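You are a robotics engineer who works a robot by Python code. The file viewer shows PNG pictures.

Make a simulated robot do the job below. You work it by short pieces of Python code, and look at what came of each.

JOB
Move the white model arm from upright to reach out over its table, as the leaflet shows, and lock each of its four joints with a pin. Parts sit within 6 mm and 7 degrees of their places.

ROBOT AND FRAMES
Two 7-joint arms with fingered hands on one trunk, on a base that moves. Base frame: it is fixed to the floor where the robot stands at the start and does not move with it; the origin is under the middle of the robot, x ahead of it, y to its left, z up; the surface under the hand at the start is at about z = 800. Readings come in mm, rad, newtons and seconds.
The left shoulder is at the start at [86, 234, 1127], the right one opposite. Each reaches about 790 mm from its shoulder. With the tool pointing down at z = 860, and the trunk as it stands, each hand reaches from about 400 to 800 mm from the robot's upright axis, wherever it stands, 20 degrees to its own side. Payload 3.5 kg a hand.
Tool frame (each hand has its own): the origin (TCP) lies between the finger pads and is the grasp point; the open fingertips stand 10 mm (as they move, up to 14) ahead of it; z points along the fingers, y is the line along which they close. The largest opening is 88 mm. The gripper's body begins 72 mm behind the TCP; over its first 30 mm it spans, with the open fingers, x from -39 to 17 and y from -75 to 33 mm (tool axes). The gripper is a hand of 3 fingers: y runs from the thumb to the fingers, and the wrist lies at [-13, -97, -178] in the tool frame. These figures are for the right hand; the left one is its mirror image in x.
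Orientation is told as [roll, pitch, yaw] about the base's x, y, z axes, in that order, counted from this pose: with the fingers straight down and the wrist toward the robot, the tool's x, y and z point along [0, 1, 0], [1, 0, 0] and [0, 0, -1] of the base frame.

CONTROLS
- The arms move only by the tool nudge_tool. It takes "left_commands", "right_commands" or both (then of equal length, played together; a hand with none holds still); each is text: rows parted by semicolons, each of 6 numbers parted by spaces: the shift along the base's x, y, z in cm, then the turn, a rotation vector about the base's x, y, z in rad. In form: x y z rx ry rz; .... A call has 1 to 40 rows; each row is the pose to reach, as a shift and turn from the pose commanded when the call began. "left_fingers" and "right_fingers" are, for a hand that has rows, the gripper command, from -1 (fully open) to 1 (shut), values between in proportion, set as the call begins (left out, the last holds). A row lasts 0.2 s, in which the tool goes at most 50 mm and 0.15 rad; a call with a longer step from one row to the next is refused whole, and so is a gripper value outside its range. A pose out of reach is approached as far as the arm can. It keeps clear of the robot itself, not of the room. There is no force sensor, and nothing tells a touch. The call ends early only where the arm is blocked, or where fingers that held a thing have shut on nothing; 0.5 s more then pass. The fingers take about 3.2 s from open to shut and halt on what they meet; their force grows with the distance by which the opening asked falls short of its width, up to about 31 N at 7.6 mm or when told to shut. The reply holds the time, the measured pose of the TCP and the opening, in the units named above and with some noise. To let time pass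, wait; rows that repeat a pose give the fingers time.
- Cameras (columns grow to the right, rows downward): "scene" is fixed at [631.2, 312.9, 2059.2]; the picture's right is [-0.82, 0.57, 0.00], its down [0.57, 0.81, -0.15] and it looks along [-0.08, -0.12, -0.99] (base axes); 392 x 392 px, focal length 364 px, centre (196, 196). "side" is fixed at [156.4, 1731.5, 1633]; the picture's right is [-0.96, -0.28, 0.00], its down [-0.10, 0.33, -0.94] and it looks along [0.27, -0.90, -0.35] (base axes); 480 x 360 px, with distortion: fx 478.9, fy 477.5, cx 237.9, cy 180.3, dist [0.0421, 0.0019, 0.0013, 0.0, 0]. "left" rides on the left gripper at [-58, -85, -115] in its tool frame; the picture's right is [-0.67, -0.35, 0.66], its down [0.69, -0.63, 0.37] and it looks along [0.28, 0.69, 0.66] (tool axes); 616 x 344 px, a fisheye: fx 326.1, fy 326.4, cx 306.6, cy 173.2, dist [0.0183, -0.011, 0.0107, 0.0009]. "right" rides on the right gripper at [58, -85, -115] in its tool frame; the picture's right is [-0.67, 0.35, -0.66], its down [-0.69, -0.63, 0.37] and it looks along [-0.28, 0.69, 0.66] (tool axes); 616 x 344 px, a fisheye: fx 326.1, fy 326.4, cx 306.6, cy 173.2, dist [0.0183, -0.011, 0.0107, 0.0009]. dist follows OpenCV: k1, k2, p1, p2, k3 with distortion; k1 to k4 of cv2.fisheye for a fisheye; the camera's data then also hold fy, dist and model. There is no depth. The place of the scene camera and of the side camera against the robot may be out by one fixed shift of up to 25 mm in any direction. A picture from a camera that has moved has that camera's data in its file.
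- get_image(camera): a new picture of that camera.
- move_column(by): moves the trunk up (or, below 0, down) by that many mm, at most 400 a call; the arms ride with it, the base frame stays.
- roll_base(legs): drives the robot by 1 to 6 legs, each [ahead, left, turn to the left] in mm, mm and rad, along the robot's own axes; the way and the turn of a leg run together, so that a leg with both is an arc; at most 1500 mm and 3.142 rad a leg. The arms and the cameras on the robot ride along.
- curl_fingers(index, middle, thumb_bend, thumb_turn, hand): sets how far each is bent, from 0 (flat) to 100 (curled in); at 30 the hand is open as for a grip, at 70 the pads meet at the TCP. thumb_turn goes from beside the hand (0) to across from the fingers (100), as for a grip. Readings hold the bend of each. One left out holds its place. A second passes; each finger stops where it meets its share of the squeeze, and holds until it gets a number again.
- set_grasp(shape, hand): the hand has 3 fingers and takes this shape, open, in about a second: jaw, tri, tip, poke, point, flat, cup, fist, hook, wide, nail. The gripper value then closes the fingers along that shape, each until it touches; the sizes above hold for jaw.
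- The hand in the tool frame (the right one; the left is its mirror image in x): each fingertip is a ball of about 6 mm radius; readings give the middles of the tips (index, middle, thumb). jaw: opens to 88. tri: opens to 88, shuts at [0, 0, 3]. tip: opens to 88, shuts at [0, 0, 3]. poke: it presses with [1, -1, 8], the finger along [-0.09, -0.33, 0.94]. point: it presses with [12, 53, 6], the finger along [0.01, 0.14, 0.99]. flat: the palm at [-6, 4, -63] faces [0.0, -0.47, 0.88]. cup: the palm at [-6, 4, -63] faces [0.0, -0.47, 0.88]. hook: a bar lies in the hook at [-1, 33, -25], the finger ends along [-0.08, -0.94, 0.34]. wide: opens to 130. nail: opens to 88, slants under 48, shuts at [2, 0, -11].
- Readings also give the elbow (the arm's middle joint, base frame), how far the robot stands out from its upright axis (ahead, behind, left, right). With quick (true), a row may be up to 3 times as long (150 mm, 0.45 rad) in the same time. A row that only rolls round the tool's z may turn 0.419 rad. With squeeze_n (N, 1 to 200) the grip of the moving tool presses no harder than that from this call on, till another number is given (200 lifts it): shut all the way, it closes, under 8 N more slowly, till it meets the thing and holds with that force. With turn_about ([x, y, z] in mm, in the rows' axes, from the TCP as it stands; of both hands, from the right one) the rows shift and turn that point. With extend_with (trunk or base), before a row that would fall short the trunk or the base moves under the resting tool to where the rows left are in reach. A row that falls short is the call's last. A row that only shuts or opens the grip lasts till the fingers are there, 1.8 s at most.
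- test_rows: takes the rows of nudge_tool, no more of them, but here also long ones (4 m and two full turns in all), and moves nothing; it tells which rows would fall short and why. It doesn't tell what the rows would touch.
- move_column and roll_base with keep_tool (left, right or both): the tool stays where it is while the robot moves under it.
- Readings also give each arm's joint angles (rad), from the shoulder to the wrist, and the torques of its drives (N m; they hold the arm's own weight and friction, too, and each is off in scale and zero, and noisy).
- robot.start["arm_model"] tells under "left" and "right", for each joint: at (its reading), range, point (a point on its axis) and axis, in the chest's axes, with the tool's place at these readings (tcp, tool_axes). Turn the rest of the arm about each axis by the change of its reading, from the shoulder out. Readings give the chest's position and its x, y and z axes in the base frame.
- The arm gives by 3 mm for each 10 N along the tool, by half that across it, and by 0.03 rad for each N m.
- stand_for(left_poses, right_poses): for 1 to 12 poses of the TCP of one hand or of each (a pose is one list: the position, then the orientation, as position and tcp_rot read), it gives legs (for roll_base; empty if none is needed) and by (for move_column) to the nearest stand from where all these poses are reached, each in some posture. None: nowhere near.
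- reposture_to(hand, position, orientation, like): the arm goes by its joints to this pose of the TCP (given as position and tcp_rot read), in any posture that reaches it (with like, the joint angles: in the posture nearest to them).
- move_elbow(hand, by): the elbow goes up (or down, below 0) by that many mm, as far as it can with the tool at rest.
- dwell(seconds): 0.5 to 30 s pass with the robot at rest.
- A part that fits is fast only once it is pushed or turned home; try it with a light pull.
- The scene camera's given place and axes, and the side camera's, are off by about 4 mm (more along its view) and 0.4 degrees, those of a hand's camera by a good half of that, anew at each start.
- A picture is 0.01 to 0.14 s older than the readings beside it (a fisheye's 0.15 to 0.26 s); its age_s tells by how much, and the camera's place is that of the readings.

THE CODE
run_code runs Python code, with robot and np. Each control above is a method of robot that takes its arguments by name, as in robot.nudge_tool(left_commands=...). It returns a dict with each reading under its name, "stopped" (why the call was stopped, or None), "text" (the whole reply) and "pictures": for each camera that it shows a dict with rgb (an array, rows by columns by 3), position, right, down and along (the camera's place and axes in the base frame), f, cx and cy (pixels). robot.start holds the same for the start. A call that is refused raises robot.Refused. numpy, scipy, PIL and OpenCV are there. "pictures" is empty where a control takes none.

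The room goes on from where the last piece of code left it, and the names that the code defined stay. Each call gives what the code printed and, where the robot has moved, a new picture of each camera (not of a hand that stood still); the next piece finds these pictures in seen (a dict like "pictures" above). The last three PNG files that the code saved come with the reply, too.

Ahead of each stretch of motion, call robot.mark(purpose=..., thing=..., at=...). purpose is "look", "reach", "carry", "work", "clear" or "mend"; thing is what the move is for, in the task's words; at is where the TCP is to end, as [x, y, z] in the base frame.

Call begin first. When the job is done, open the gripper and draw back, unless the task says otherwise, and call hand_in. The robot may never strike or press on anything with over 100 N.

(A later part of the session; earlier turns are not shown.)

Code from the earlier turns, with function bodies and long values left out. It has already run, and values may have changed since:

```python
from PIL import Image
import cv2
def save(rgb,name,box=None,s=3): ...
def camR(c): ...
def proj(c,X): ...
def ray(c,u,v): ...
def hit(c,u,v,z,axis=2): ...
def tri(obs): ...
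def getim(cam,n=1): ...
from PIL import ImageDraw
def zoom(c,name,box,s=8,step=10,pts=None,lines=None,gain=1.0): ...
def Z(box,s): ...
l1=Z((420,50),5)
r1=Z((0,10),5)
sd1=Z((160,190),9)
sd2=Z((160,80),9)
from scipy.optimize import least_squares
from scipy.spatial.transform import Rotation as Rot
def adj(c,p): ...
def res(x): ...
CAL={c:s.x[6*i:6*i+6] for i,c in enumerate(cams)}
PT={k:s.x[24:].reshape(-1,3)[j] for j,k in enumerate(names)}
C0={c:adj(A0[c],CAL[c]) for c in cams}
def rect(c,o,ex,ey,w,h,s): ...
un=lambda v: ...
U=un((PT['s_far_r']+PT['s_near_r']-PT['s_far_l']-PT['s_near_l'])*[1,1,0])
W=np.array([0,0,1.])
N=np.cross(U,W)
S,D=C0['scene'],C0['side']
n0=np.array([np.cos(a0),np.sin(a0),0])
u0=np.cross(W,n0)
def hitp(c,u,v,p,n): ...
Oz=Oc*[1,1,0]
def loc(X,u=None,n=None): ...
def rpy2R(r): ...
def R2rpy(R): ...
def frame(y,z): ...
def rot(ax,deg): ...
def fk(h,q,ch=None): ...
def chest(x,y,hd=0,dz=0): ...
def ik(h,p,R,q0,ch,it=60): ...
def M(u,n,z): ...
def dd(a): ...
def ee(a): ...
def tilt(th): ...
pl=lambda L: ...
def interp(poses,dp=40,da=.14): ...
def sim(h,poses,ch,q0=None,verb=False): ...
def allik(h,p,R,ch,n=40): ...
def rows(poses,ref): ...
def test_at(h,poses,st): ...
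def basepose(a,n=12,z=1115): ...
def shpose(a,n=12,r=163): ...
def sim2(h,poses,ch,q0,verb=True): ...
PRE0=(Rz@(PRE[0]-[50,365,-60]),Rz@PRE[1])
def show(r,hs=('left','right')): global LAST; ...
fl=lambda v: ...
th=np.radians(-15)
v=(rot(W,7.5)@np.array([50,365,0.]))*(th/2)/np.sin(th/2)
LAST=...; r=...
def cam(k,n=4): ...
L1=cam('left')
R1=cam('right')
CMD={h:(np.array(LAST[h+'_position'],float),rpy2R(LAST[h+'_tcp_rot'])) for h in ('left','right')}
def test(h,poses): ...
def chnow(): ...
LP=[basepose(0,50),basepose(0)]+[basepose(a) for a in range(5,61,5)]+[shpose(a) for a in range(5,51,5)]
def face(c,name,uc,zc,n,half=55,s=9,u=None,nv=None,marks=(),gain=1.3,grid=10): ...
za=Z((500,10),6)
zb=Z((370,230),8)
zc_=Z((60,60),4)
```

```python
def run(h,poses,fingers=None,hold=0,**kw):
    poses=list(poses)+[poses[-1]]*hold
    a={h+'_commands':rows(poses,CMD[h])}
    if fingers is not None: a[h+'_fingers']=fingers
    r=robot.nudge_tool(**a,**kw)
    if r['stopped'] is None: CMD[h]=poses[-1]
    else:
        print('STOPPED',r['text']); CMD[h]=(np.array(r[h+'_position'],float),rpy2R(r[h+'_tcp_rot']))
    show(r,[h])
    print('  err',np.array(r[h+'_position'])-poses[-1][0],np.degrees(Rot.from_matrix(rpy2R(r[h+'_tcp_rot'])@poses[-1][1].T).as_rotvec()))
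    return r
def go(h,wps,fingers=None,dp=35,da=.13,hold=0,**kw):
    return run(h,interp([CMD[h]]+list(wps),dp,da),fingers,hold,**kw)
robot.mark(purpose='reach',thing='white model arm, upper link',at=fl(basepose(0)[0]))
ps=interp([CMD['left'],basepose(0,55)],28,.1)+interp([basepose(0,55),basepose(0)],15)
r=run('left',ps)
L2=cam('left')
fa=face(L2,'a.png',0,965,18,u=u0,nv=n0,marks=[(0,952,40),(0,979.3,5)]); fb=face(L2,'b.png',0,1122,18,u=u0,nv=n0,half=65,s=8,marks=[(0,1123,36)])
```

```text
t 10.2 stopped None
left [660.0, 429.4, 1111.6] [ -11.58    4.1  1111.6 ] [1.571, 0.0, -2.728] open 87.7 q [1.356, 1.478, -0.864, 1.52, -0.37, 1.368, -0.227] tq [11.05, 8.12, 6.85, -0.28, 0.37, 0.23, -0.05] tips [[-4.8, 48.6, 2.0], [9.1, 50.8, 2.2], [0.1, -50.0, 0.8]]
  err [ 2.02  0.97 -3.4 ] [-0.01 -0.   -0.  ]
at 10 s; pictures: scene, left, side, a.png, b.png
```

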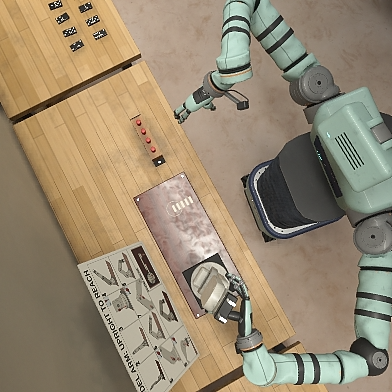

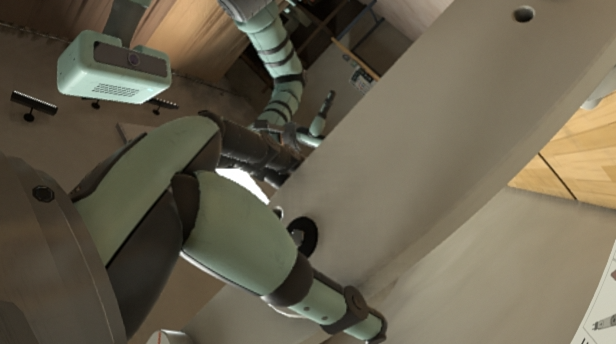

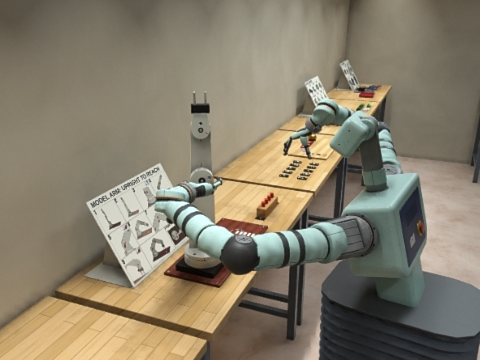

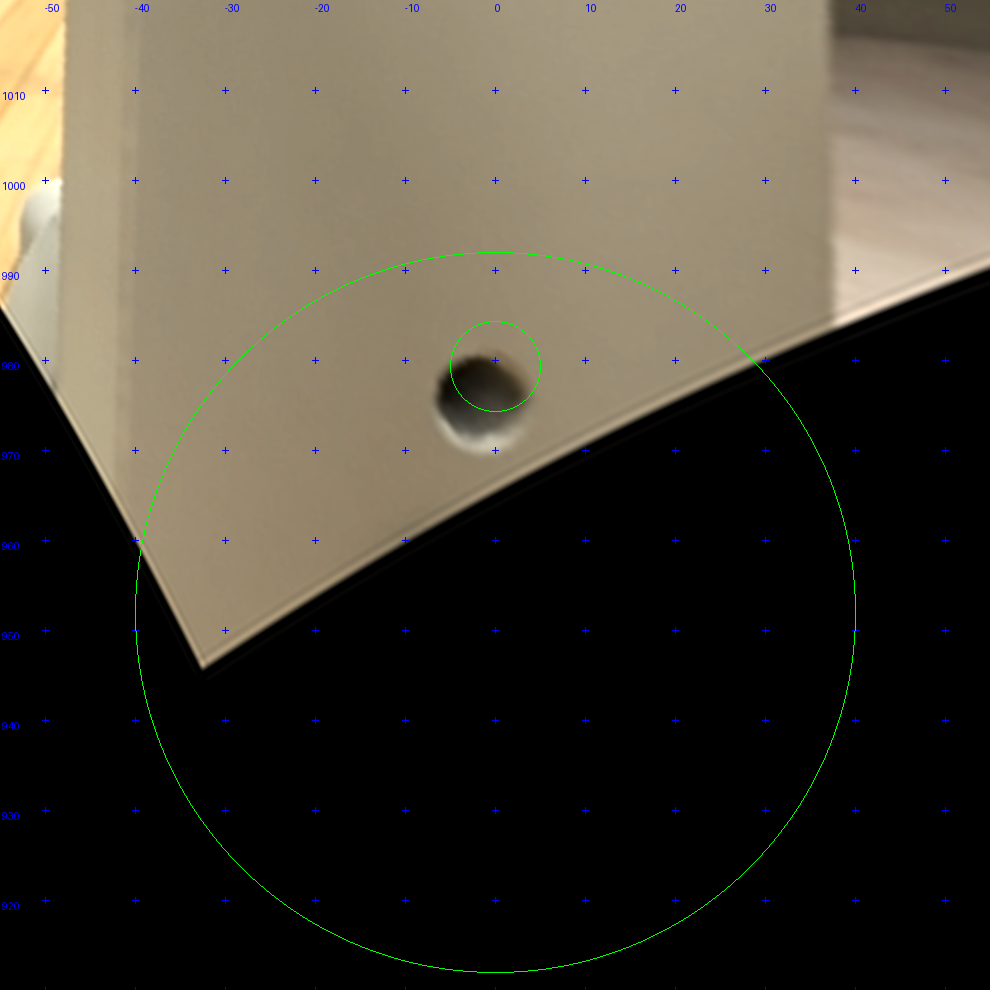

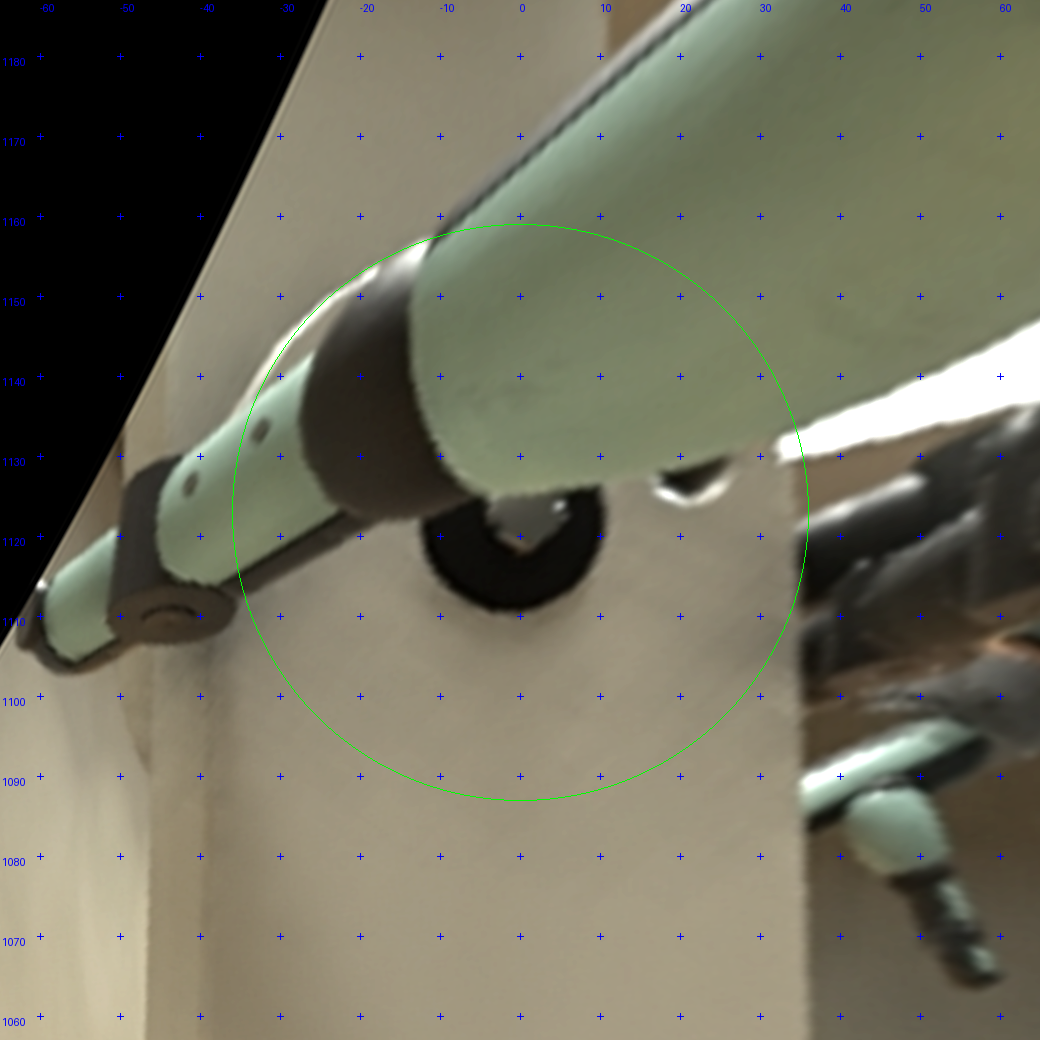

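```python
def chk(r,h,raw):
    p=np.array(r[h+'_position']);R=rpy2R(r[h+'_tcp_rot'])
    P_,R_,_,_=fk(h,r[h+'_joint angles'],(np.array(r['chest position']),np.array(r['chest axes']).T))
    print(h,'cam in tool',R.T@(raw['position']-p),'fk-read',P_-p,np.round(camR(raw)@R,4).tolist())
for h in ('left','right'): chk(robot.start,h,robot.start['pictures'][h])
chk(r,'left',L2['raw']); chk(r,'left',r['pictures']['left']); R2=cam('right',1); chk(r,'right',R2['raw'])
print(r['text']); print(R1['raw']['position'],R2['raw']['position'])
print(rpy2R([1.567, -0.003, -2.462]).T@(L1['raw']['position']-[553.0, 568.8, 1116.7]))
print(cv2.phaseCorrelate(R1['rgb'][60:280,60:300].mean(2),R2['rgb'][60:280,60:300].mean(2)))
```

```text
left cam in tool [ -58.63  -84.33 -116.82] fk-read [-3.36  0.9   4.41] [[-0.6693, -0.3496, 0.6555], [0.6865, -0.6287, 0.3656], [0.2843, 0.6946, 0.6608]]
right cam in tool [  57.49  -85.11 -114.67] fk-read [-3.9   0.88  3.03] [[-0.6704, 0.3491, -0.6549], [-0.6856, -0.629, 0.3665], [-0.2839, 0.6946, 0.661]]
left cam in tool [ -57.78  -86.24 -116.14] fk-read [-3.92  2.76  2.59] [[-0.6677, -0.349, 0.6576], [0.6868, -0.6294, 0.3634], [0.287, 0.6943, 0.66]]
Traceback (most recent call last):
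  File "code20", line 7, in <module>
    chk(r,'left',L2['raw']); chk(r,'left',r['pictures']['left']); R2=cam('right',1); chk(r,'right',R2['raw'])
                                          ~~~~~~~~~~~~~^^^^^^^^
KeyError: 'left'
at 10 s; pictures: none, as the robot has not moved
```

```python
print(r['pictures'].keys())
R2=cam('right',1); chk(r,'right',R2['raw'])
print(r['text']); print(R1['raw']['position'],R2['raw']['position'],seen['left']['position'],L2['raw']['position'])
print(rpy2R([1.567, -0.003, -2.462]).T@(L1['raw']['position']-[553.0, 568.8, 1116.7]))
print(cv2.phaseCorrelate(R1['rgb'][60:280,60:300].mean(2),R2['rgb'][60:280,60:300].mean(2)))
for k,p in dict(bar1=(202,177),s_far_r=(517,161),s_near_r=(268,492),pin1=(690,548),pin4=(931,717)).items(): print(k,proj(R2,PT[k])[0]-zc_(*p))
```

```text
dict_keys([])
right cam in tool [  58.56  -86.59 -114.2 ] fk-read [-4.1   2.    2.16] [[-0.6694, 0.3478, -0.6564], [-0.686, -0.6284, 0.3668], [-0.2847, 0.6959, 0.6593]]
t: 10.2
left_position: [660.0, 429.4, 1111.6]
left_tcp_rot: [1.571, 0.0, -2.728]
left_opening: 87.7
left_shape: jaw
left_bend: [30.0, 30.0, 30.0, 97.0]
left_fingertips: [[-4.8, 48.6, 2.0], [9.1, 50.8, 2.2], [0.1, -50.0, 0.8]]
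left_joint angles: [1.356, 1.478, -0.864, 1.52, -0.37, 1.368, -0.227]
left_joint torques: [11.05, 8.12, 6.85, -0.28, 0.37, 0.23, -0.05]
left_elbow: [432.9, 780.7, 1079.0]
right_position: [432.5, 5.6, 1093.6]
right_tcp_rot: [-0.002, 0.006, -0.26]
right_opening: 87.7
right_shape: jaw
right_bend: [30.0, 30.0, 30.0, 97.0]
right_fingertips: [[4.8, 48.1, 1.9], [-9.3, 49.0, 3.2], [-0.4, -50.4, 1.4]]
right_joint angles: [1.848, 1.62, -0.831, 2.154, -2.159, 1.965, -2.765]
right_joint torques: [6.67, 1.06, 5.41, -2.59, -0.22, -0.28, -0.15]
right_elbow: [144.5, -168.2, 1160.2]
left joints allow a turn about the tool's z of: [2.793, -2.967]
trunk travel left (down, up): [-136.0, 318.0]
robot x, y, heading: [48.7, 372.5, -0.267]
stands out: [623.0, 236.0, 558.0, 557.0]
chest position: [102.2, 355.3, 1050.2]
chest axes: [[0.9309, -0.2486, -0.2678], [0.258, 0.9661, -0.0002], [0.2588, -0.0689, 0.9635]]
[ 363.8   84.8 1209.7] [ 364.6   84.5 1208.2] [ 692.3  570.4 1053.8] [ 692.3  570.4 1053.8]
[ -56.78  -85.91 -116.41]
((0.8237541562106685, -0.6650146235244137), 0.9730187248341962)
bar1 [ 2.56 -1.15]
s_far_r [ 3.08 -0.75]
s_near_r [ 2.77 -1.08]
pin1 [ 3.28 -0.98]
pin4 [ 3.32 -0.69]
at 10 s; pictures: none, as the robot has not moved
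```

```python
robot.mark(purpose='work',thing='model arm base joint',at=fl(basepose(60)[0]))
r=run('left',[CMD['left']],fingers=1,squeeze_n=25)
assert 62<r['left_opening']<80
r=run('left',[basepose(a) for a in [2,5,9,14,19,24,29,34,39,44,49,53,56,58,59.3,60]])
L3=cam('left'); S3=cam('scene'); D3=cam('side')
fa=face(L3,'a.png',0,1040,18,half=110,s=4.5,marks=[(0,952,40),(0,979.3,5),(0,1123,36)])
zoom(S3,'b.png',(170,240,260,340),10,pts=[M(-16,12,1395),M(16,12,1395),M(-30.5,35,878)])
zoom(D3,'c.png',(160,190,250,290),9,pts=[M(0,62,872),M(-30.5,35,878)])
```

```text
t 12.4 stopped None
left [660.0, 429.7, 1111.5] [ -11.88    4.13 1111.5 ] [1.571, 0.0, -2.728] open 66.8 q [1.356, 1.482, -0.862, 1.525, -0.368, 1.363, -0.225] tq [11.9, 7.45, 6.86, 1.74, 0.56, 0.56, 0.16] tips [[-5.0, 40.3, 3.3], [9.9, 39.6, 2.8], [0.1, -39.1, 2.9]]
  err [ 2.02  1.27 -3.5 ] [-0.01 -0.   -0.  ]
t 16.1 stopped None
left [651.2, 420.1, 1111.5] [  -1.37   11.83 1111.5 ] [1.576, 0.002, -1.69] open 66.7 q [1.363, 1.676, -0.82, 2.365, 0.476, -0.661, 0.145] tq [11.47, 5.16, 8.01, -1.29, -0.95, 0.03, -0.08] tips [[-4.8, 39.2, 4.2], [9.5, 38.2, 3.3], [-1.5, -39.0, 3.3]]
  err [ 0.32  1.34 -3.5 ] [ 0.08 -0.31 -0.53]
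at 16 s; pictures: scene, left, side, a.png, b.png, c.png
```

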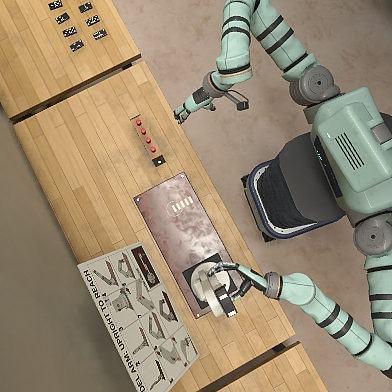

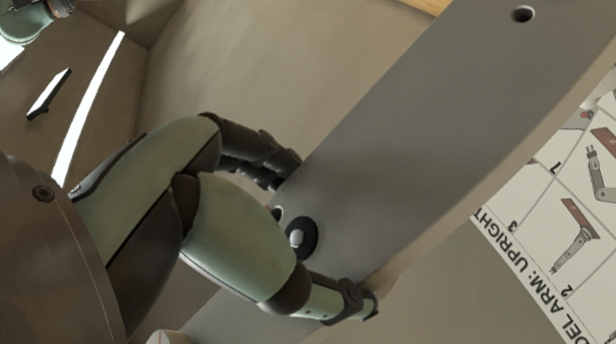

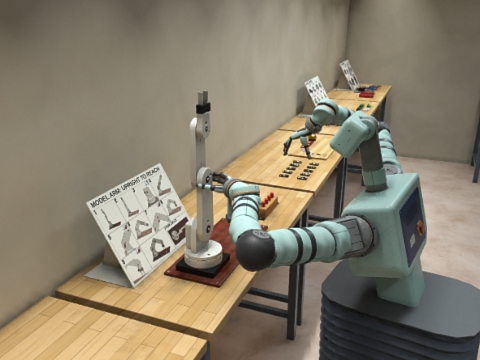

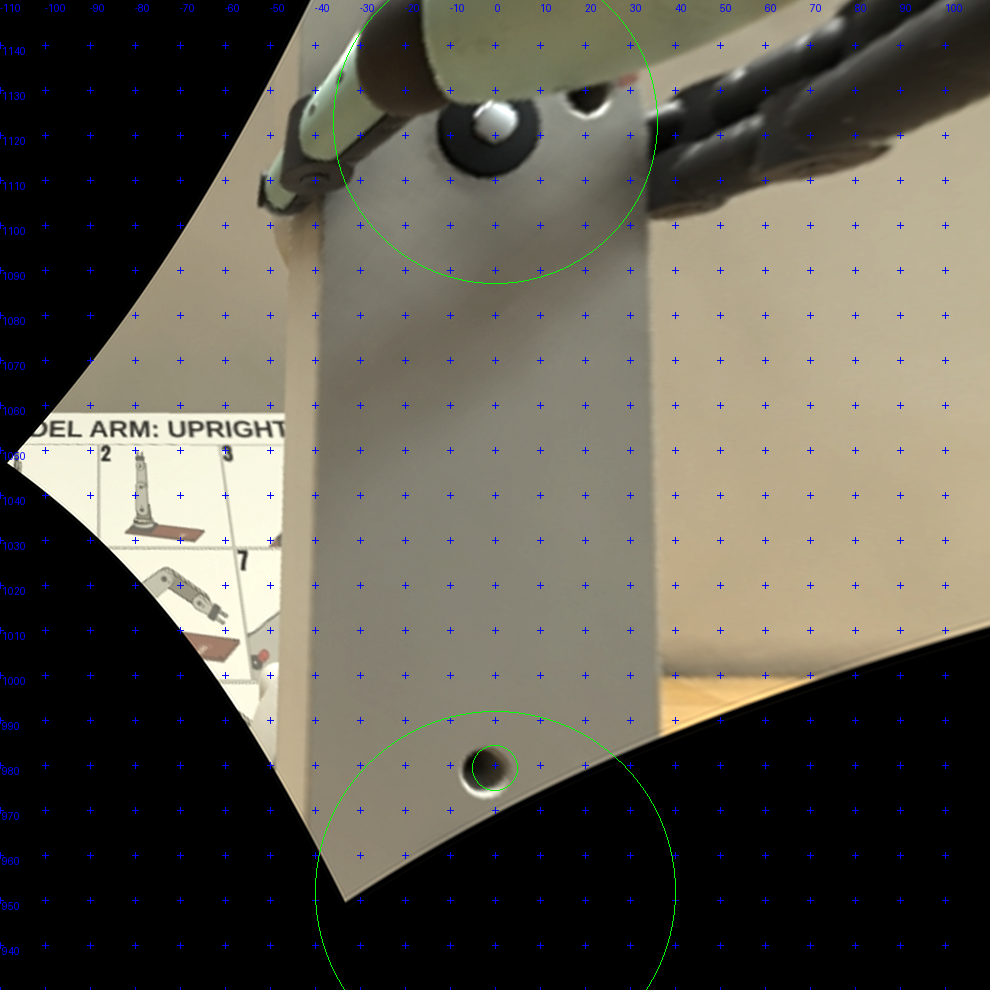

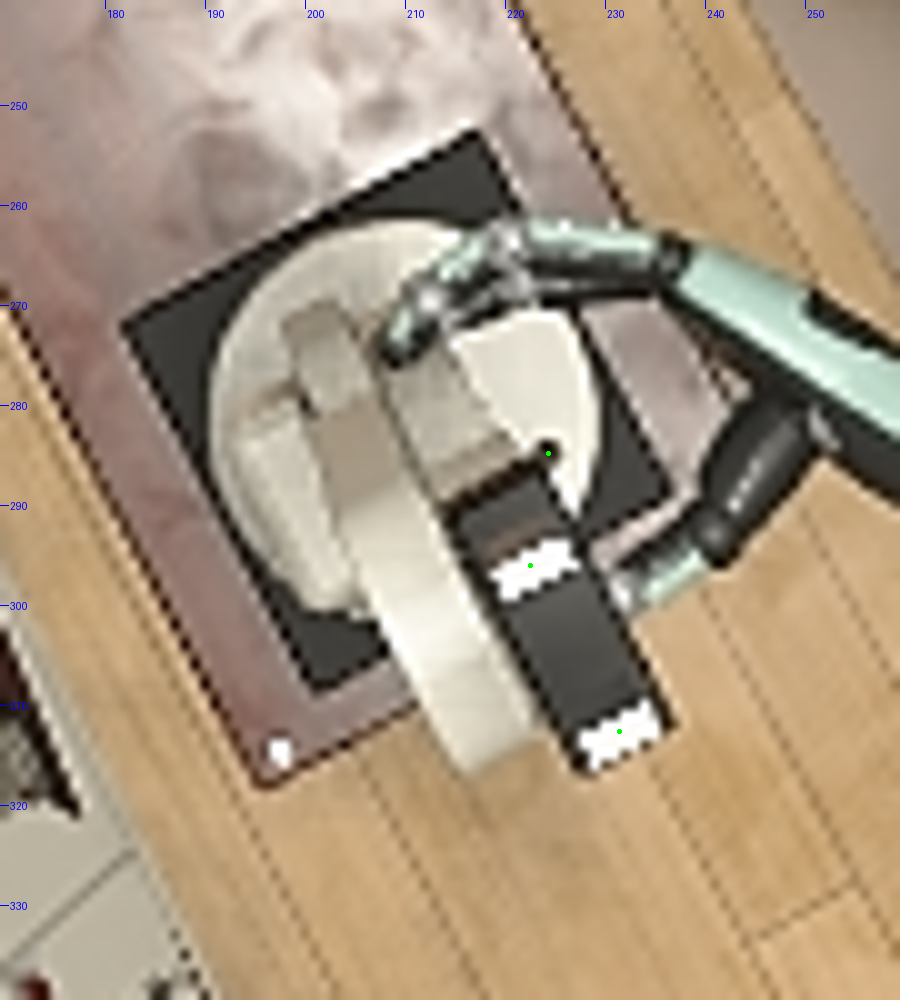

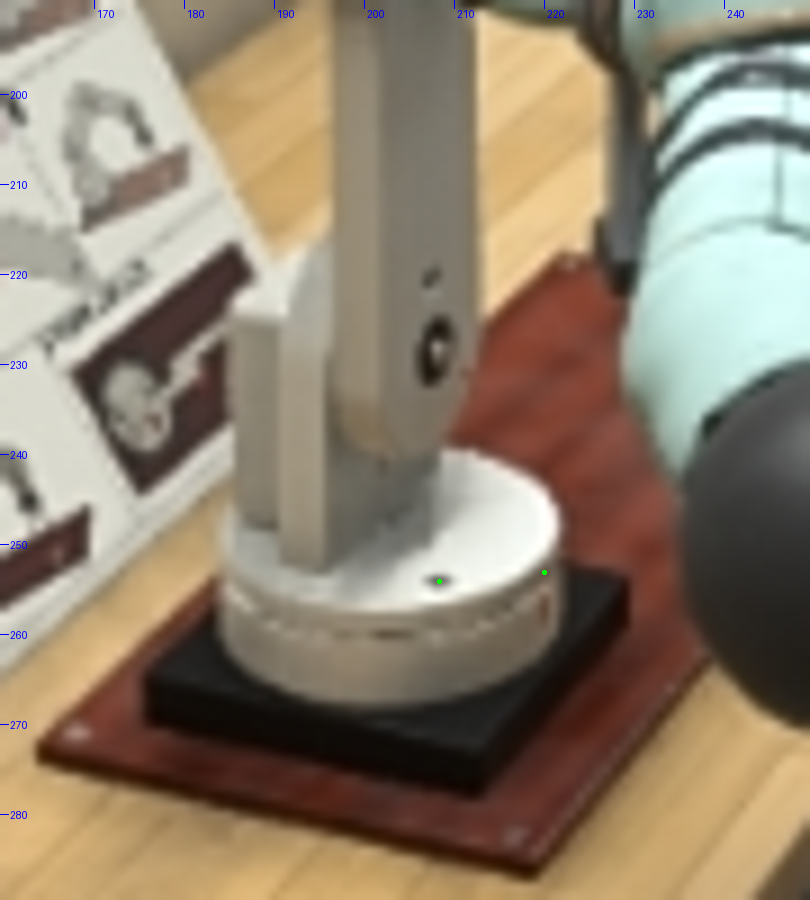

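```python
Rins=frame(-U,tilt(30)); Rg1=rot(W,-50)@Rins
GC=np.array([-2,0,3.])
def tcp_for(c,R,g=None): return (np.array(c)-R@(GC if g is None else g),R)
PG1=tcp_for(PT['pin1']+85*W,Rg1)
ch=chnow()
for q,pts in allik('right',*PG1,ch,40): print(q,pts[3].round())
RP1=[PG1,tcp_for(PT['pin1']-10*W,Rg1),PG1,tcp_for(M(30,110,960),Rins),tcp_for(M(-30.5,35,945),Rins),tcp_for(M(-30.5,35,890),Rins)]
sim2('right',RP1,ch,[1.1,1.3,-0.8,1.4,2.0,-1.2,-0.3])
sim('right',RP1,ch,LAST['right_joint angles'],True)
print(test('right',RP1))
# rack top and head size
X,e=tri([(C0['left'],*l1(806,443)),(C0['right'],*r1(311,541))]);print(X,e)
```

```text
[ 1.75  1.48 -1.37  1.93 -2.15  0.99  2.9 ] [ 190. -165. 1129.]
[-0.54  2.52  0.67  1.77  1.73 -0.44  0.14] [ 189.  -93. 1226.]
[1.03 0.4  0.24 1.89 2.7  2.4  1.46] [297. -19. 868.]
[ 1.    0.6   0.1   1.89  1.43 -2.21  0.18] [274. -66. 884.]
[ 1.77 -0.36  1.39  1.93  0.11 -2.18 -1.16] [377. 219. 999.]
[ 1.35  1.38 -0.83  1.91  1.52 -1.25  0.27] err 0.000 marg 0.60 elbow [ 197. -172. 1068.] wr [ 447.  -36. 1112.]
[ 1.16  1.32 -0.88  1.92  1.24 -1.07  0.3 ] err 0.000 marg 0.58 elbow [ 193. -172. 1024.] wr [ 447.  -36. 1017.]
[ 1.36  1.38 -0.84  1.91  1.52 -1.24  0.27] err 0.000 marg 0.58 elbow [ 197. -172. 1069.] wr [ 447.  -36. 1112.]
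[ 1.77  0.45 -1.04  1.78  1.51 -1.32  0.22] err 0.000 marg 0.44 elbow [ 392.   41. 1056.] wr [ 459.  312. 1122.]
[ 1.82  0.18 -1.03  1.26  1.52 -1.2  -0.11] err 0.000 marg 0.59 elbow [ 401.  120. 1048.] wr [ 540.  364. 1107.]
[ 1.72  0.17 -1.09  1.27  1.41 -1.11 -0.13] err 0.000 marg 0.57 elbow [ 398.  117. 1016.] wr [ 540.  364. 1052.]
[ 2.59  1.31 -2.49  1.91 -1.93  0.45 -2.97] err 0.070 marg 0.03 elbow [ 200. -110. 1240.] wr [ 447.  -36. 1112.]
[ 2.14  1.34 -2.17  1.92 -2.46  0.53 -2.69] err 0.000 marg 0.18 elbow [ 225. -138. 1169.] wr [ 447.  -36. 1017.]
[ 2.6   1.3  -2.5   1.91 -1.93  0.44 -2.97] err 0.028 marg 0.03 elbow [ 200. -108. 1242.] wr [ 447.  -36. 1112.]
[ 2.6   0.49 -2.01  1.78 -1.58  0.25 -2.97] err 0.116 marg 0.03 elbow [ 325.  106. 1270.] wr [ 459.  312. 1122.]
[ 2.21  0.27 -1.61  1.23 -1.57  0.69 -2.97] err 0.754 marg 0.03 elbow [ 387.  131. 1157.] wr [ 544.  368. 1113.]
[ 2.19  0.23 -1.76  1.26 -1.57  0.5  -2.97] err 0.603 marg 0.03 elbow [ 390.  140. 1144.] wr [ 542.  367. 1056.]
right hand would fall short: row 5, 6 (row 5: joint 7 at its end (1 is at the shoulder); short by 98.0 mm and 0.017 rad; another posture of the arm reaches the last pose; with extend_with the robot looks for a place from which the rows are in reach)
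[555.4  -21.78 844.4 ] [array([-0.2, -0.1]), array([-0.2,  0.2])]
at 16 s; pictures: scene, side
```

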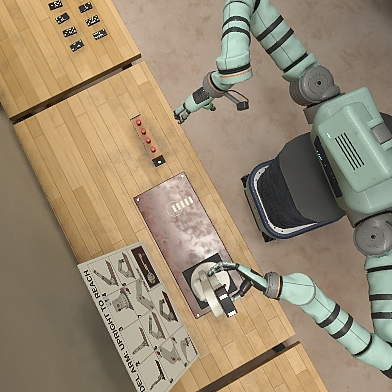

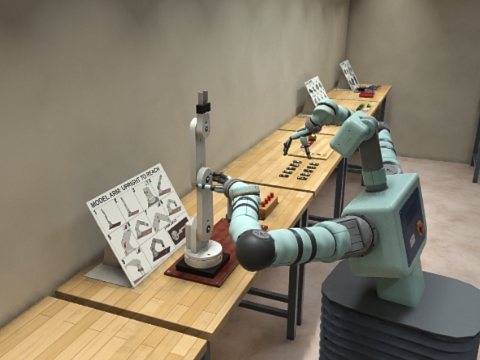

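```python
qt=np.array([1.35,1.38,-0.83,1.91,1.52,-1.25,0.27])
PP=np.array([fk('right',np.array(LAST['right_joint angles'])*(1-t)+qt*t,ch)[0] for t in np.linspace(0,1,11)]); print(PP.round())
assert PP[:,1].max()<250 and PP[:,0].max()<720
robot.mark(purpose='reach',thing='first pin',at=fl(RP1[1][0]))
r=robot.reposture_to(hand='right',position=fl(PG1[0]),orientation=fl(R2rpy(PG1[1])),like=fl(qt)); show(r)
CMD['right']=PG1; print(np.array(r['right_position'])-PG1[0])
R4=cam('right')
def circ(c,ax,r_,n=32):
    ax=un(ax); a=un(np.cross(ax,[.3,.5,.81])); b=np.cross(ax,a); t=np.linspace(0,2*np.pi,n+1)[:,None]; return c+r_*(np.cos(t)*a+np.sin(t)*b)
zoom(R4,'a.png',(100,150,350,344),5,lines=[circ(PT['pin%d'%i]-dz*W,W,8) for i in (1,2,3,4) for dz in (0,20)])
```

```text
[[ 428.    8. 1097.]
 [ 435.   74. 1091.]
 [ 436.  136. 1112.]
 [ 444.  178. 1159.]
 [ 469.  184. 1216.]
 [ 513.  153. 1257.]
 [ 567.   96. 1260.]
 [ 614.   32. 1215.]
 [ 634.  -19. 1134.]
 [ 618.  -47. 1038.]
 [ 571.  -49.  952.]]
t 20.4 stopped None
left [651.2, 419.9, 1111.6] [  -1.17   11.8  1111.6 ] [1.576, 0.002, -1.69] open 66.7 q [1.365, 1.676, -0.82, 2.367, 0.478, -0.665, 0.147] tq [10.72, 5.85, 8.56, -0.82, -1.09, 0.2, -0.05] tips [[-4.8, 39.2, 4.2], [9.5, 38.2, 3.3], [-1.5, -39.0, 3.3]]
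right [571.3, -46.3, 951.8] [470.97  40.19 951.8 ] [-0.524, 0.004, 0.587] open 87.8 q [1.354, 1.393, -0.824, 1.932, 1.532, -1.26, 0.286] tq [9.64, 5.16, 6.89, -1.0, -0.16, 0.17, -0.17] tips [[4.8, 48.1, 1.9], [-9.3, 49.0, 3.2], [-0.4, -50.4, 1.4]]
[ 0.83  1.04 -0.2 ]
at 20 s; pictures: scene, right, side, a.png
```

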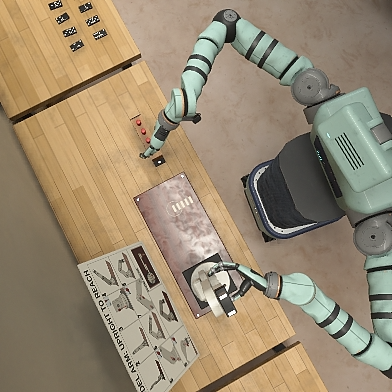

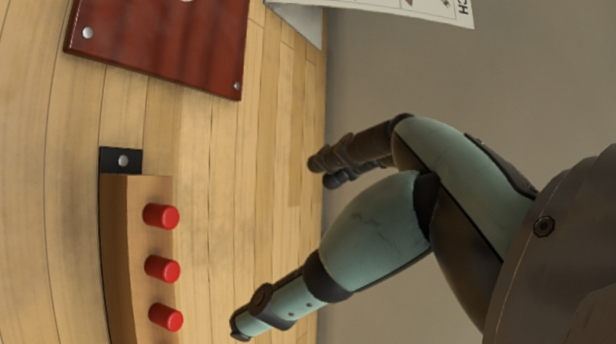

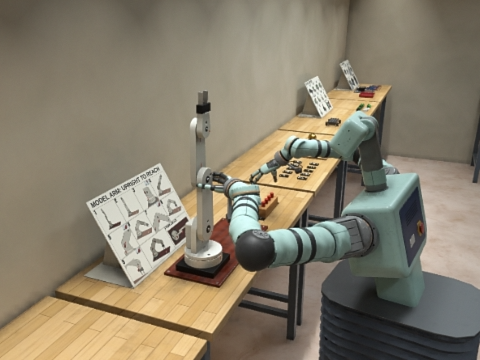

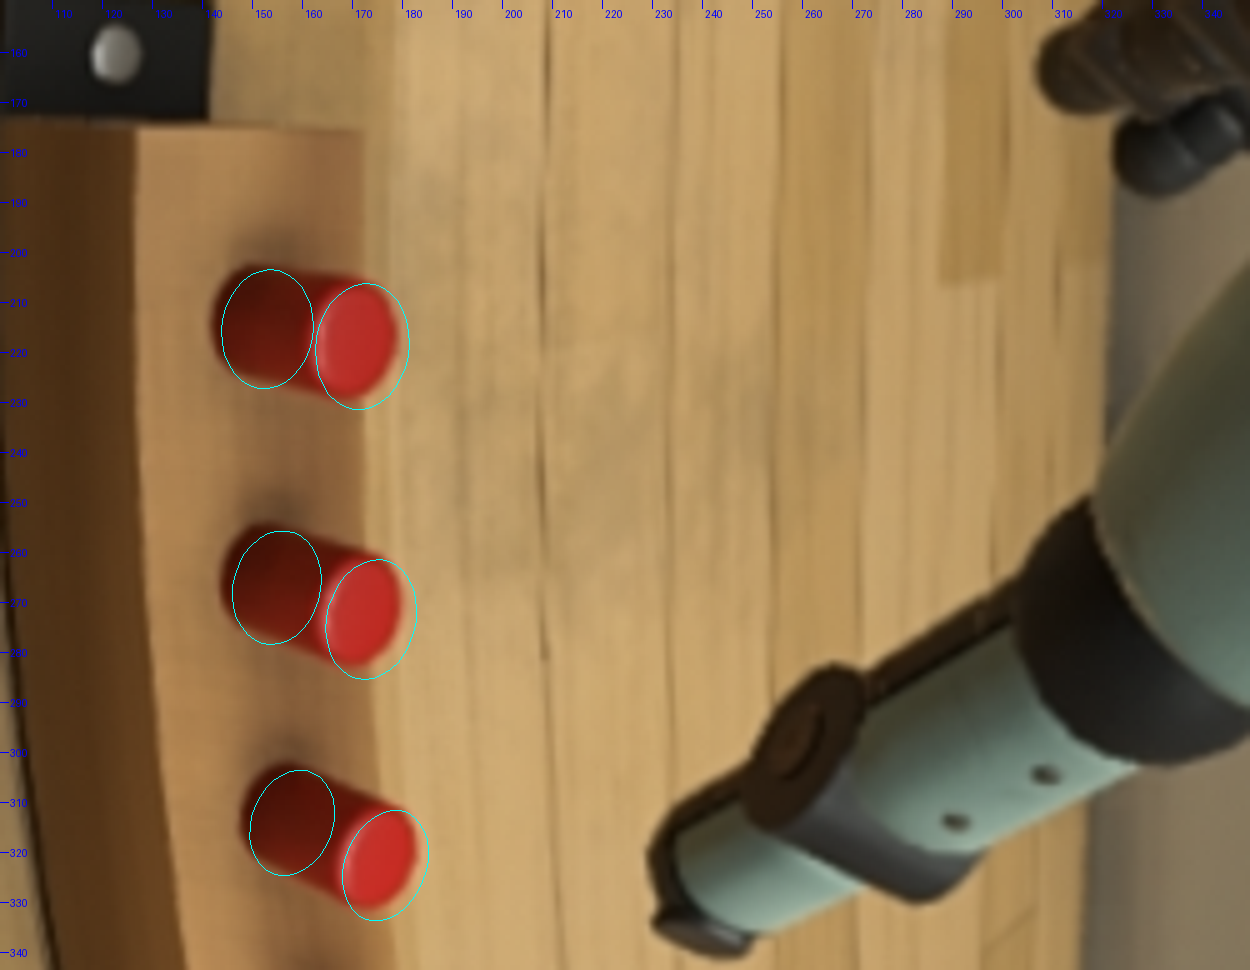

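```python
def orth(Mx): u_,s_,v_=np.linalg.svd(Mx); return u_@v_
Rc=orth(np.array([[-0.6694,0.349,-0.656],[-0.686,-0.629,0.366],[-0.2847,0.6948,0.6603]]))
TC={'right':(np.array([58,-85.4,-115.3]),Rc),'left':(np.array([-58,-85.4,-115.3]),orth(np.array([[-0.6694,-0.349,0.656],[0.686,-0.629,0.366],[0.2847,0.6948,0.6603]])))}
HC={'left':np.zeros(6),'right':np.zeros(6)}
def hcam(c,h,pose=None,p=None):
    c=dict(c); P_,R_=(np.zeros(3),np.eye(3)) if pose is None else pose
    c['position']=P_+R_@TC[h][0]; c['right'],c['down'],c['along']=TC[h][1]@R_.T
    return adj(c,HC[h] if p is None else p)
def ball(c,p,r_=6): return circ(np.array(p,float),np.array(p)-c['position'],r_)
T4=hcam(R4,'right'); tips4=np.array(r['right_fingertips'])
zoom(T4,'a.png',(295,135,365,200),13,lines=[ball(T4,p) for p in tips4],gain=1.6)
zoom(T4,'b.png',(215,285,285,344),13,lines=[ball(T4,p) for p in tips4],gain=1.6)
W4=hcam(R4,'right',CMD['right']); pose4=CMD['right']
zoom(W4,'c.png',(120,190,220,344),6,lines=[circ(PT['pin%d'%i]-dz*W,W,8) for i in (1,2,3,4) for dz in (0,20)])
```

```text
at 20 s; pictures: a.png, b.png, c.png
```

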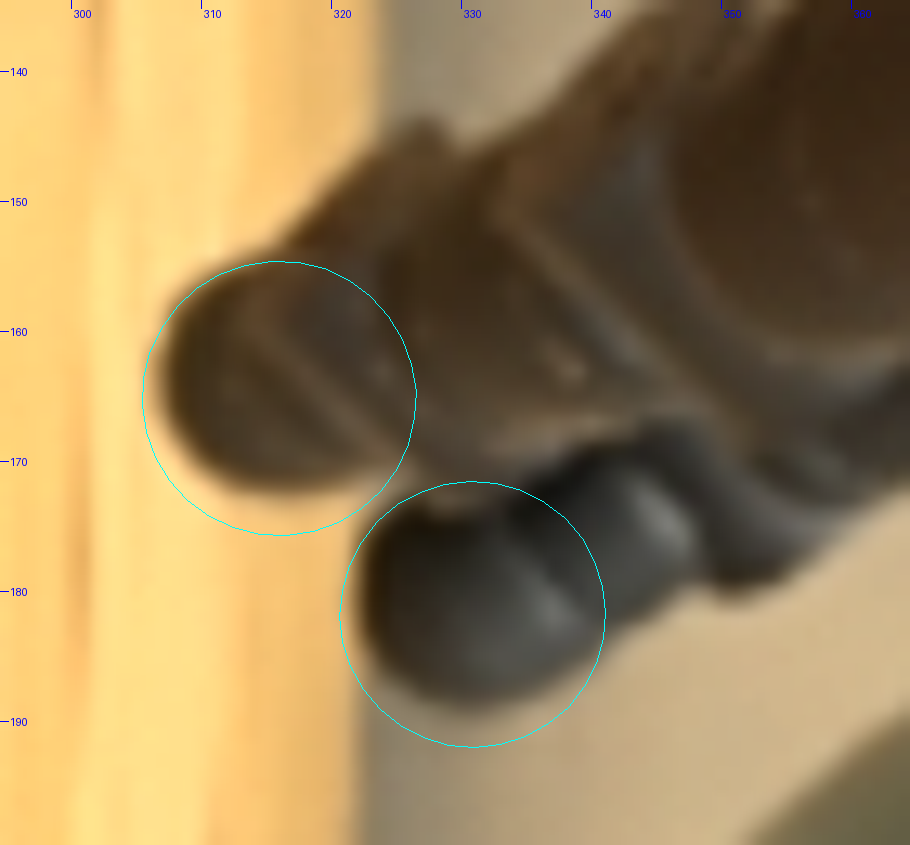

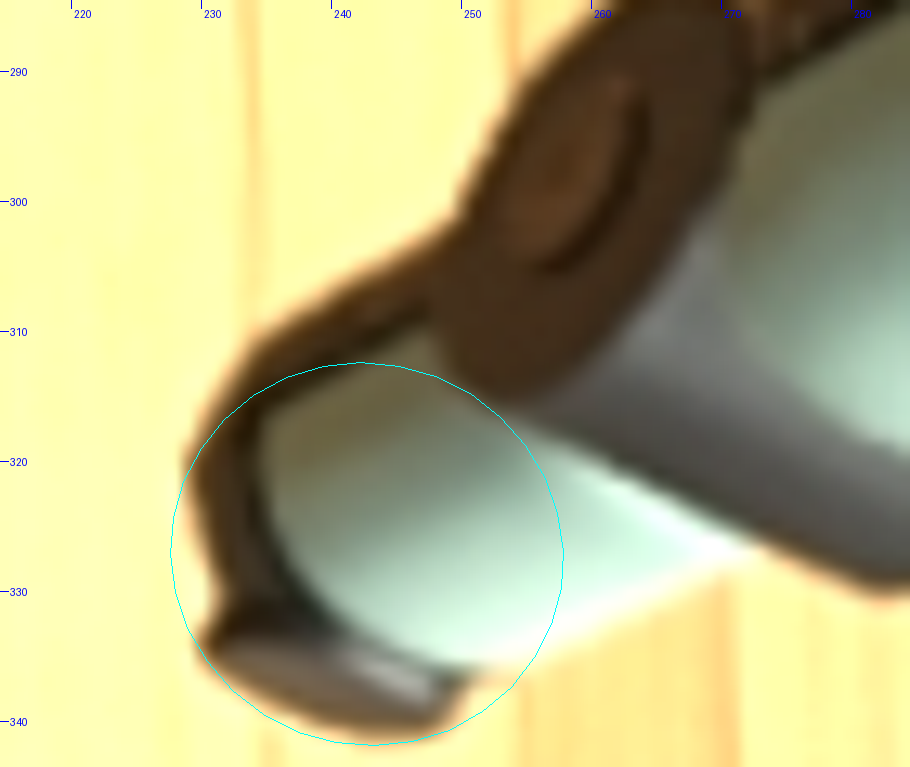

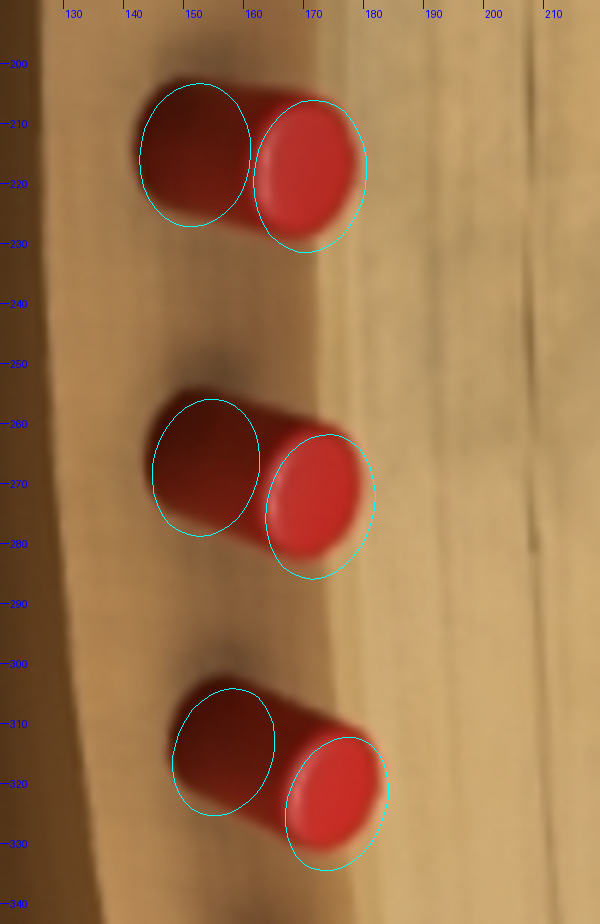

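```python
HC['right']=np.array([0,0,0,-1.4/326,0.6/326,0]); print(proj(hcam(R4,'right'),tips4)-proj(T4,tips4))
def ease(p0,p1,n):
    rv=Rot.from_matrix(p1[1]@p0[1].T).as_rotvec(); out=[]
    for i in range(1,n+1):
        t=i/n; s=.35*t+.65*(3*t*t-2*t**3); out.append((p0[0]+(p1[0]-p0[0])*s,Rot.from_rotvec(rv*s).as_matrix()@p0[1]))
    return out
GC=np.array([-1.5,0,3.])
G1=tcp_for(PT['pin1']-9*W,Rg1)
r=run('right',ease(CMD['right'],G1,9),fingers=0.2)
R5=cam('right'); pose5=CMD['right']; W5=hcam(R5,'right',pose5)
def tipsW(r,h,pose): return np.array(r[h+'_fingertips'])@pose[1].T+pose[0]
zoom(W5,'a.png',(230,170,360,320),7,lines=[circ(PT['pin%d'%i]-dz*W,W,8) for i in (1,2) for dz in (0,20)]+[ball(W5,p) for p in tipsW(r,'right',pose5)])
```

```text
[[-0.6  -1.4 ]
 [-0.6  -1.4 ]
 [-0.51 -1.38]]
t 22.6 stopped None
right [570.3, -46.3, 857.6] [471.08  41.18 857.6 ] [-0.522, 0.003, 0.587] open 34.5 q [1.155, 1.325, -0.864, 1.941, 1.246, -1.091, 0.316] tq [8.84, 6.43, 7.3, 0.6, -0.2, 0.2, -0.17] tips [[5.6, 23.5, 3.8], [-8.8, 22.7, 2.5], [0.1, -23.9, 1.7]]
  err [-0.41  1.4  -0.65] [-0.02  0.19 -0.08]
at 23 s; pictures: scene, right, side, a.png
```

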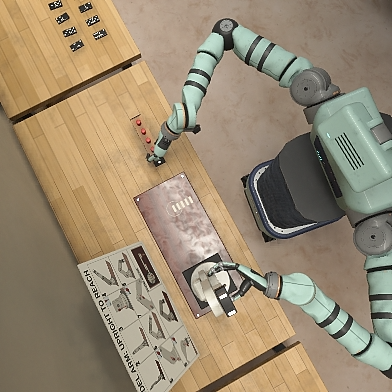

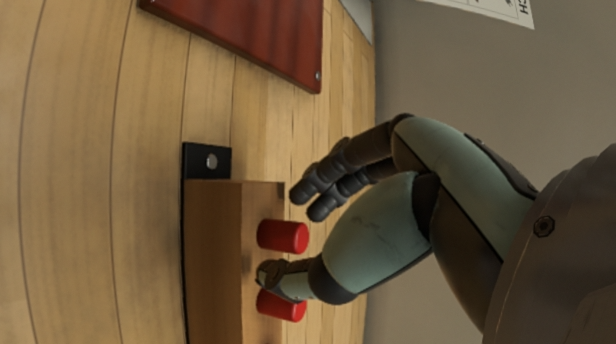

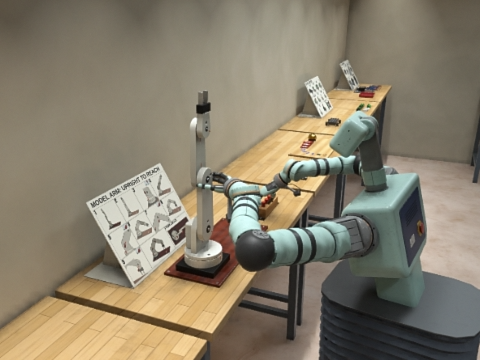

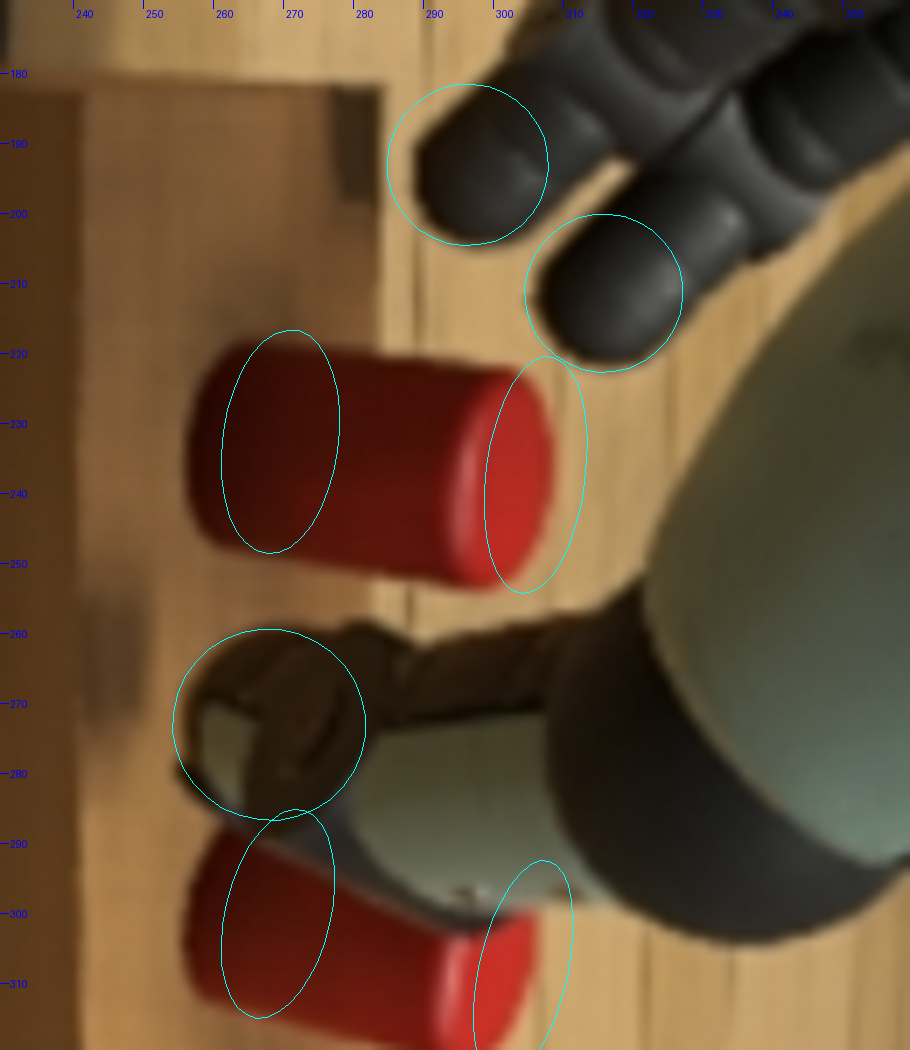

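```python
from scipy import ndimage as ndi
def redness(rgb):
    a=rgb.astype(float); return (a[...,0]-a[...,1])/(a[...,0]+a[...,1]+12)
def redblob(c,uv,th=.42,s=4):
    m=cv2.resize(redness(c['rgb']),None,fx=s,fy=s,interpolation=cv2.INTER_CUBIC)>th
    lab,n=ndi.label(m); k=lab[int((uv[1]+.5)*s),int((uv[0]+.5)*s)]; 
    mm=ndi.binary_fill_holes(lab==k).astype(np.uint8); ct=max(cv2.findContours(mm,cv2.RETR_EXTERNAL,cv2.CHAIN_APPROX_NONE)[0],key=len)
    return (ct[:,0,:]+.5)/s-.5
W4=hcam(R4,'right',pose4)
def ctr(ct):
    h_=cv2.convexHull(ct.astype(np.float32)); m=cv2.moments(h_); return m['m10']/m['m00'],m['m01']/m['m00'],m['m00']
def silh(c,top,ax=W,r_=8,l=20): return ctr(proj(c,np.vstack([circ(top,ax,r_),circ(top-l*un(ax),ax,r_)])))
a=ctr(redblob(R4,(155,215))); b=ctr(redblob(R5,(280,235))); print(a,silh(W4,PT['pin1']),b,silh(W5,PT['pin1']))
s=least_squares(lambda x:np.r_[np.array(silh(W4,x)[:2])-a[:2],np.array(silh(W5,x)[:2])-b[:2]],PT['pin1'],diff_step=1e-3); print(s.x-PT['pin1'],s.fun,silh(W4,s.x),silh(W5,s.x), pose5[1].T@(s.x-9*W-pose5[0]))
```

```text
(160.85697353339583, 215.79207229937927, 699.78125) (161.37409468449582, 215.90259276476792, 840.380815693643) (282.7869990791076, 235.75442436800046, 1402.625) (287.6090980563242, 234.97315877020438, 1612.930622762302)
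[ 2.82 -1.42 -4.29] [-0.12  0.67  0.06 -0.51] (160.73870839678472, 216.45778151171876, 801.068101034034) (282.8517748067917, 235.2492926911388, 1522.123676985968) [-1.73  1.56  8.09]
at 23 s; pictures: none, as the robot has not moved
```

```python
G1=(G1[0]+[1,-.7,-2.5],G1[1])
r=run('right',[G1],fingers=1,hold=5,squeeze_n=20)
R6=cam('right'); pose6=CMD['right']
assert 5<r['right_opening']<20
robot.mark(purpose='carry',thing='first pin, to the base joint',at=fl(M(-30.5,35,890)))
r=run('right',[(G1[0]+dz*W,G1[1]) for dz in (4,11,20,30,41,54,68,80)])
R7=cam('right'); pose7=CMD['right']
T6=hcam(R6,'right');T7=hcam(R7,'right')
zoom(T6,'a.png',(170,170,350,300),6,lines=[ball(T6,p) for p in r['right_fingertips']])
zoom(T7,'b.png',(170,170,350,300),6,lines=[ball(T6,p) for p in r['right_fingertips']])
D7=cam('side'); zoom(D7,'c.png',(240,160,290,220),16)
```

```text
t 24.2 stopped None
right [570.9, -47.9, 856.0] [472.6   40.41 856.  ] [-0.522, 0.003, 0.587] open 9.7 q [1.152, 1.321, -0.864, 1.934, 1.243, -1.086, 0.309] tq [8.68, 7.32, 7.35, 0.0, -0.48, -0.12, -0.17] tips [[5.3, 7.9, 3.3], [-8.8, 7.0, 3.6], [0.9, -14.5, 1.9]]
  err [-0.81  0.5   0.25] [-0.02  0.19 -0.08]
STOPPED t: 26.5
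left_position: [651.2, 419.7, 1111.5]
left_tcp_rot: [1.576, 0.002, -1.692]
left_opening: 63.7
left_shape: jaw
left_bend: [39.0, 40.0, 46.0, 99.0]
left_fingertips: [[-4.8, 39.2, 4.2], [8.8, 38.8, 3.0], [-0.7, -39.0, 1.9]]
left_joint angles: [1.363, 1.676, -0.82, 2.365, 0.476, -0.66, 0.145]
left_joint torques: [10.64, 4.59, 7.88, -0.56, -0.83, 0.12, 0.0]
left_elbow: [387.5, 810.3, 1114.7]
right_position: [573.0, -48.2, 926.7]
right_tcp_rot: [-0.522, 0.003, 0.587]
right_opening: 0.0
right_shape: jaw
right_bend: [71.0, 71.0, 71.0, 100.0]
right_fingertips: [[6.4, 1.5, 3.2], [-8.8, 1.9, 3.2], [-0.4, -3.6, 2.4]]
right_joint angles: [1.299, 1.372, -0.829, 1.932, 1.461, -1.215, 0.286]
right_joint torques: [9.95, 4.83, 7.03, -0.67, -0.14, 0.13, -0.12]
right_elbow: [194.2, -176.2, 1058.3]
right joints allow a turn about the tool's z of: [1.571, -4.363]
trunk travel left (down, up): [-136.0, 319.0]
robot x, y, heading: [48.7, 372.5, -0.266]
stands out: [641.0, 236.0, 581.0, 553.0]
chest position: [101.7, 355.8, 1051.3]
chest axes: [[0.9308, -0.2487, -0.2679], [0.2579, 0.9662, -0.001], [0.259, -0.0682, 0.9635]]
stopped in row 8 (right hand): the held thing left the tool; the commanded pose is now the measured one
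t 26.5 stopped stopped in row 8 (right hand): the held thing left the tool; the commanded pose is now the measured one
right [573.0, -48.2, 926.7] [472.67  38.29 926.7 ] [-0.522, 0.003, 0.587] open 0.0 q [1.299, 1.372, -0.829, 1.932, 1.461, -1.215, 0.286] tq [9.95, 4.83, 7.03, -0.67, -0.14, 0.13, -0.12] tips [[6.4, 1.5, 3.2], [-8.8, 1.9, 3.2], [-0.4, -3.6, 2.4]]
  err [ 1.29  0.2  -9.05] [-0.02  0.19 -0.08]
at 26 s; pictures: scene, right, left, side, a.png, b.png, c.png
```

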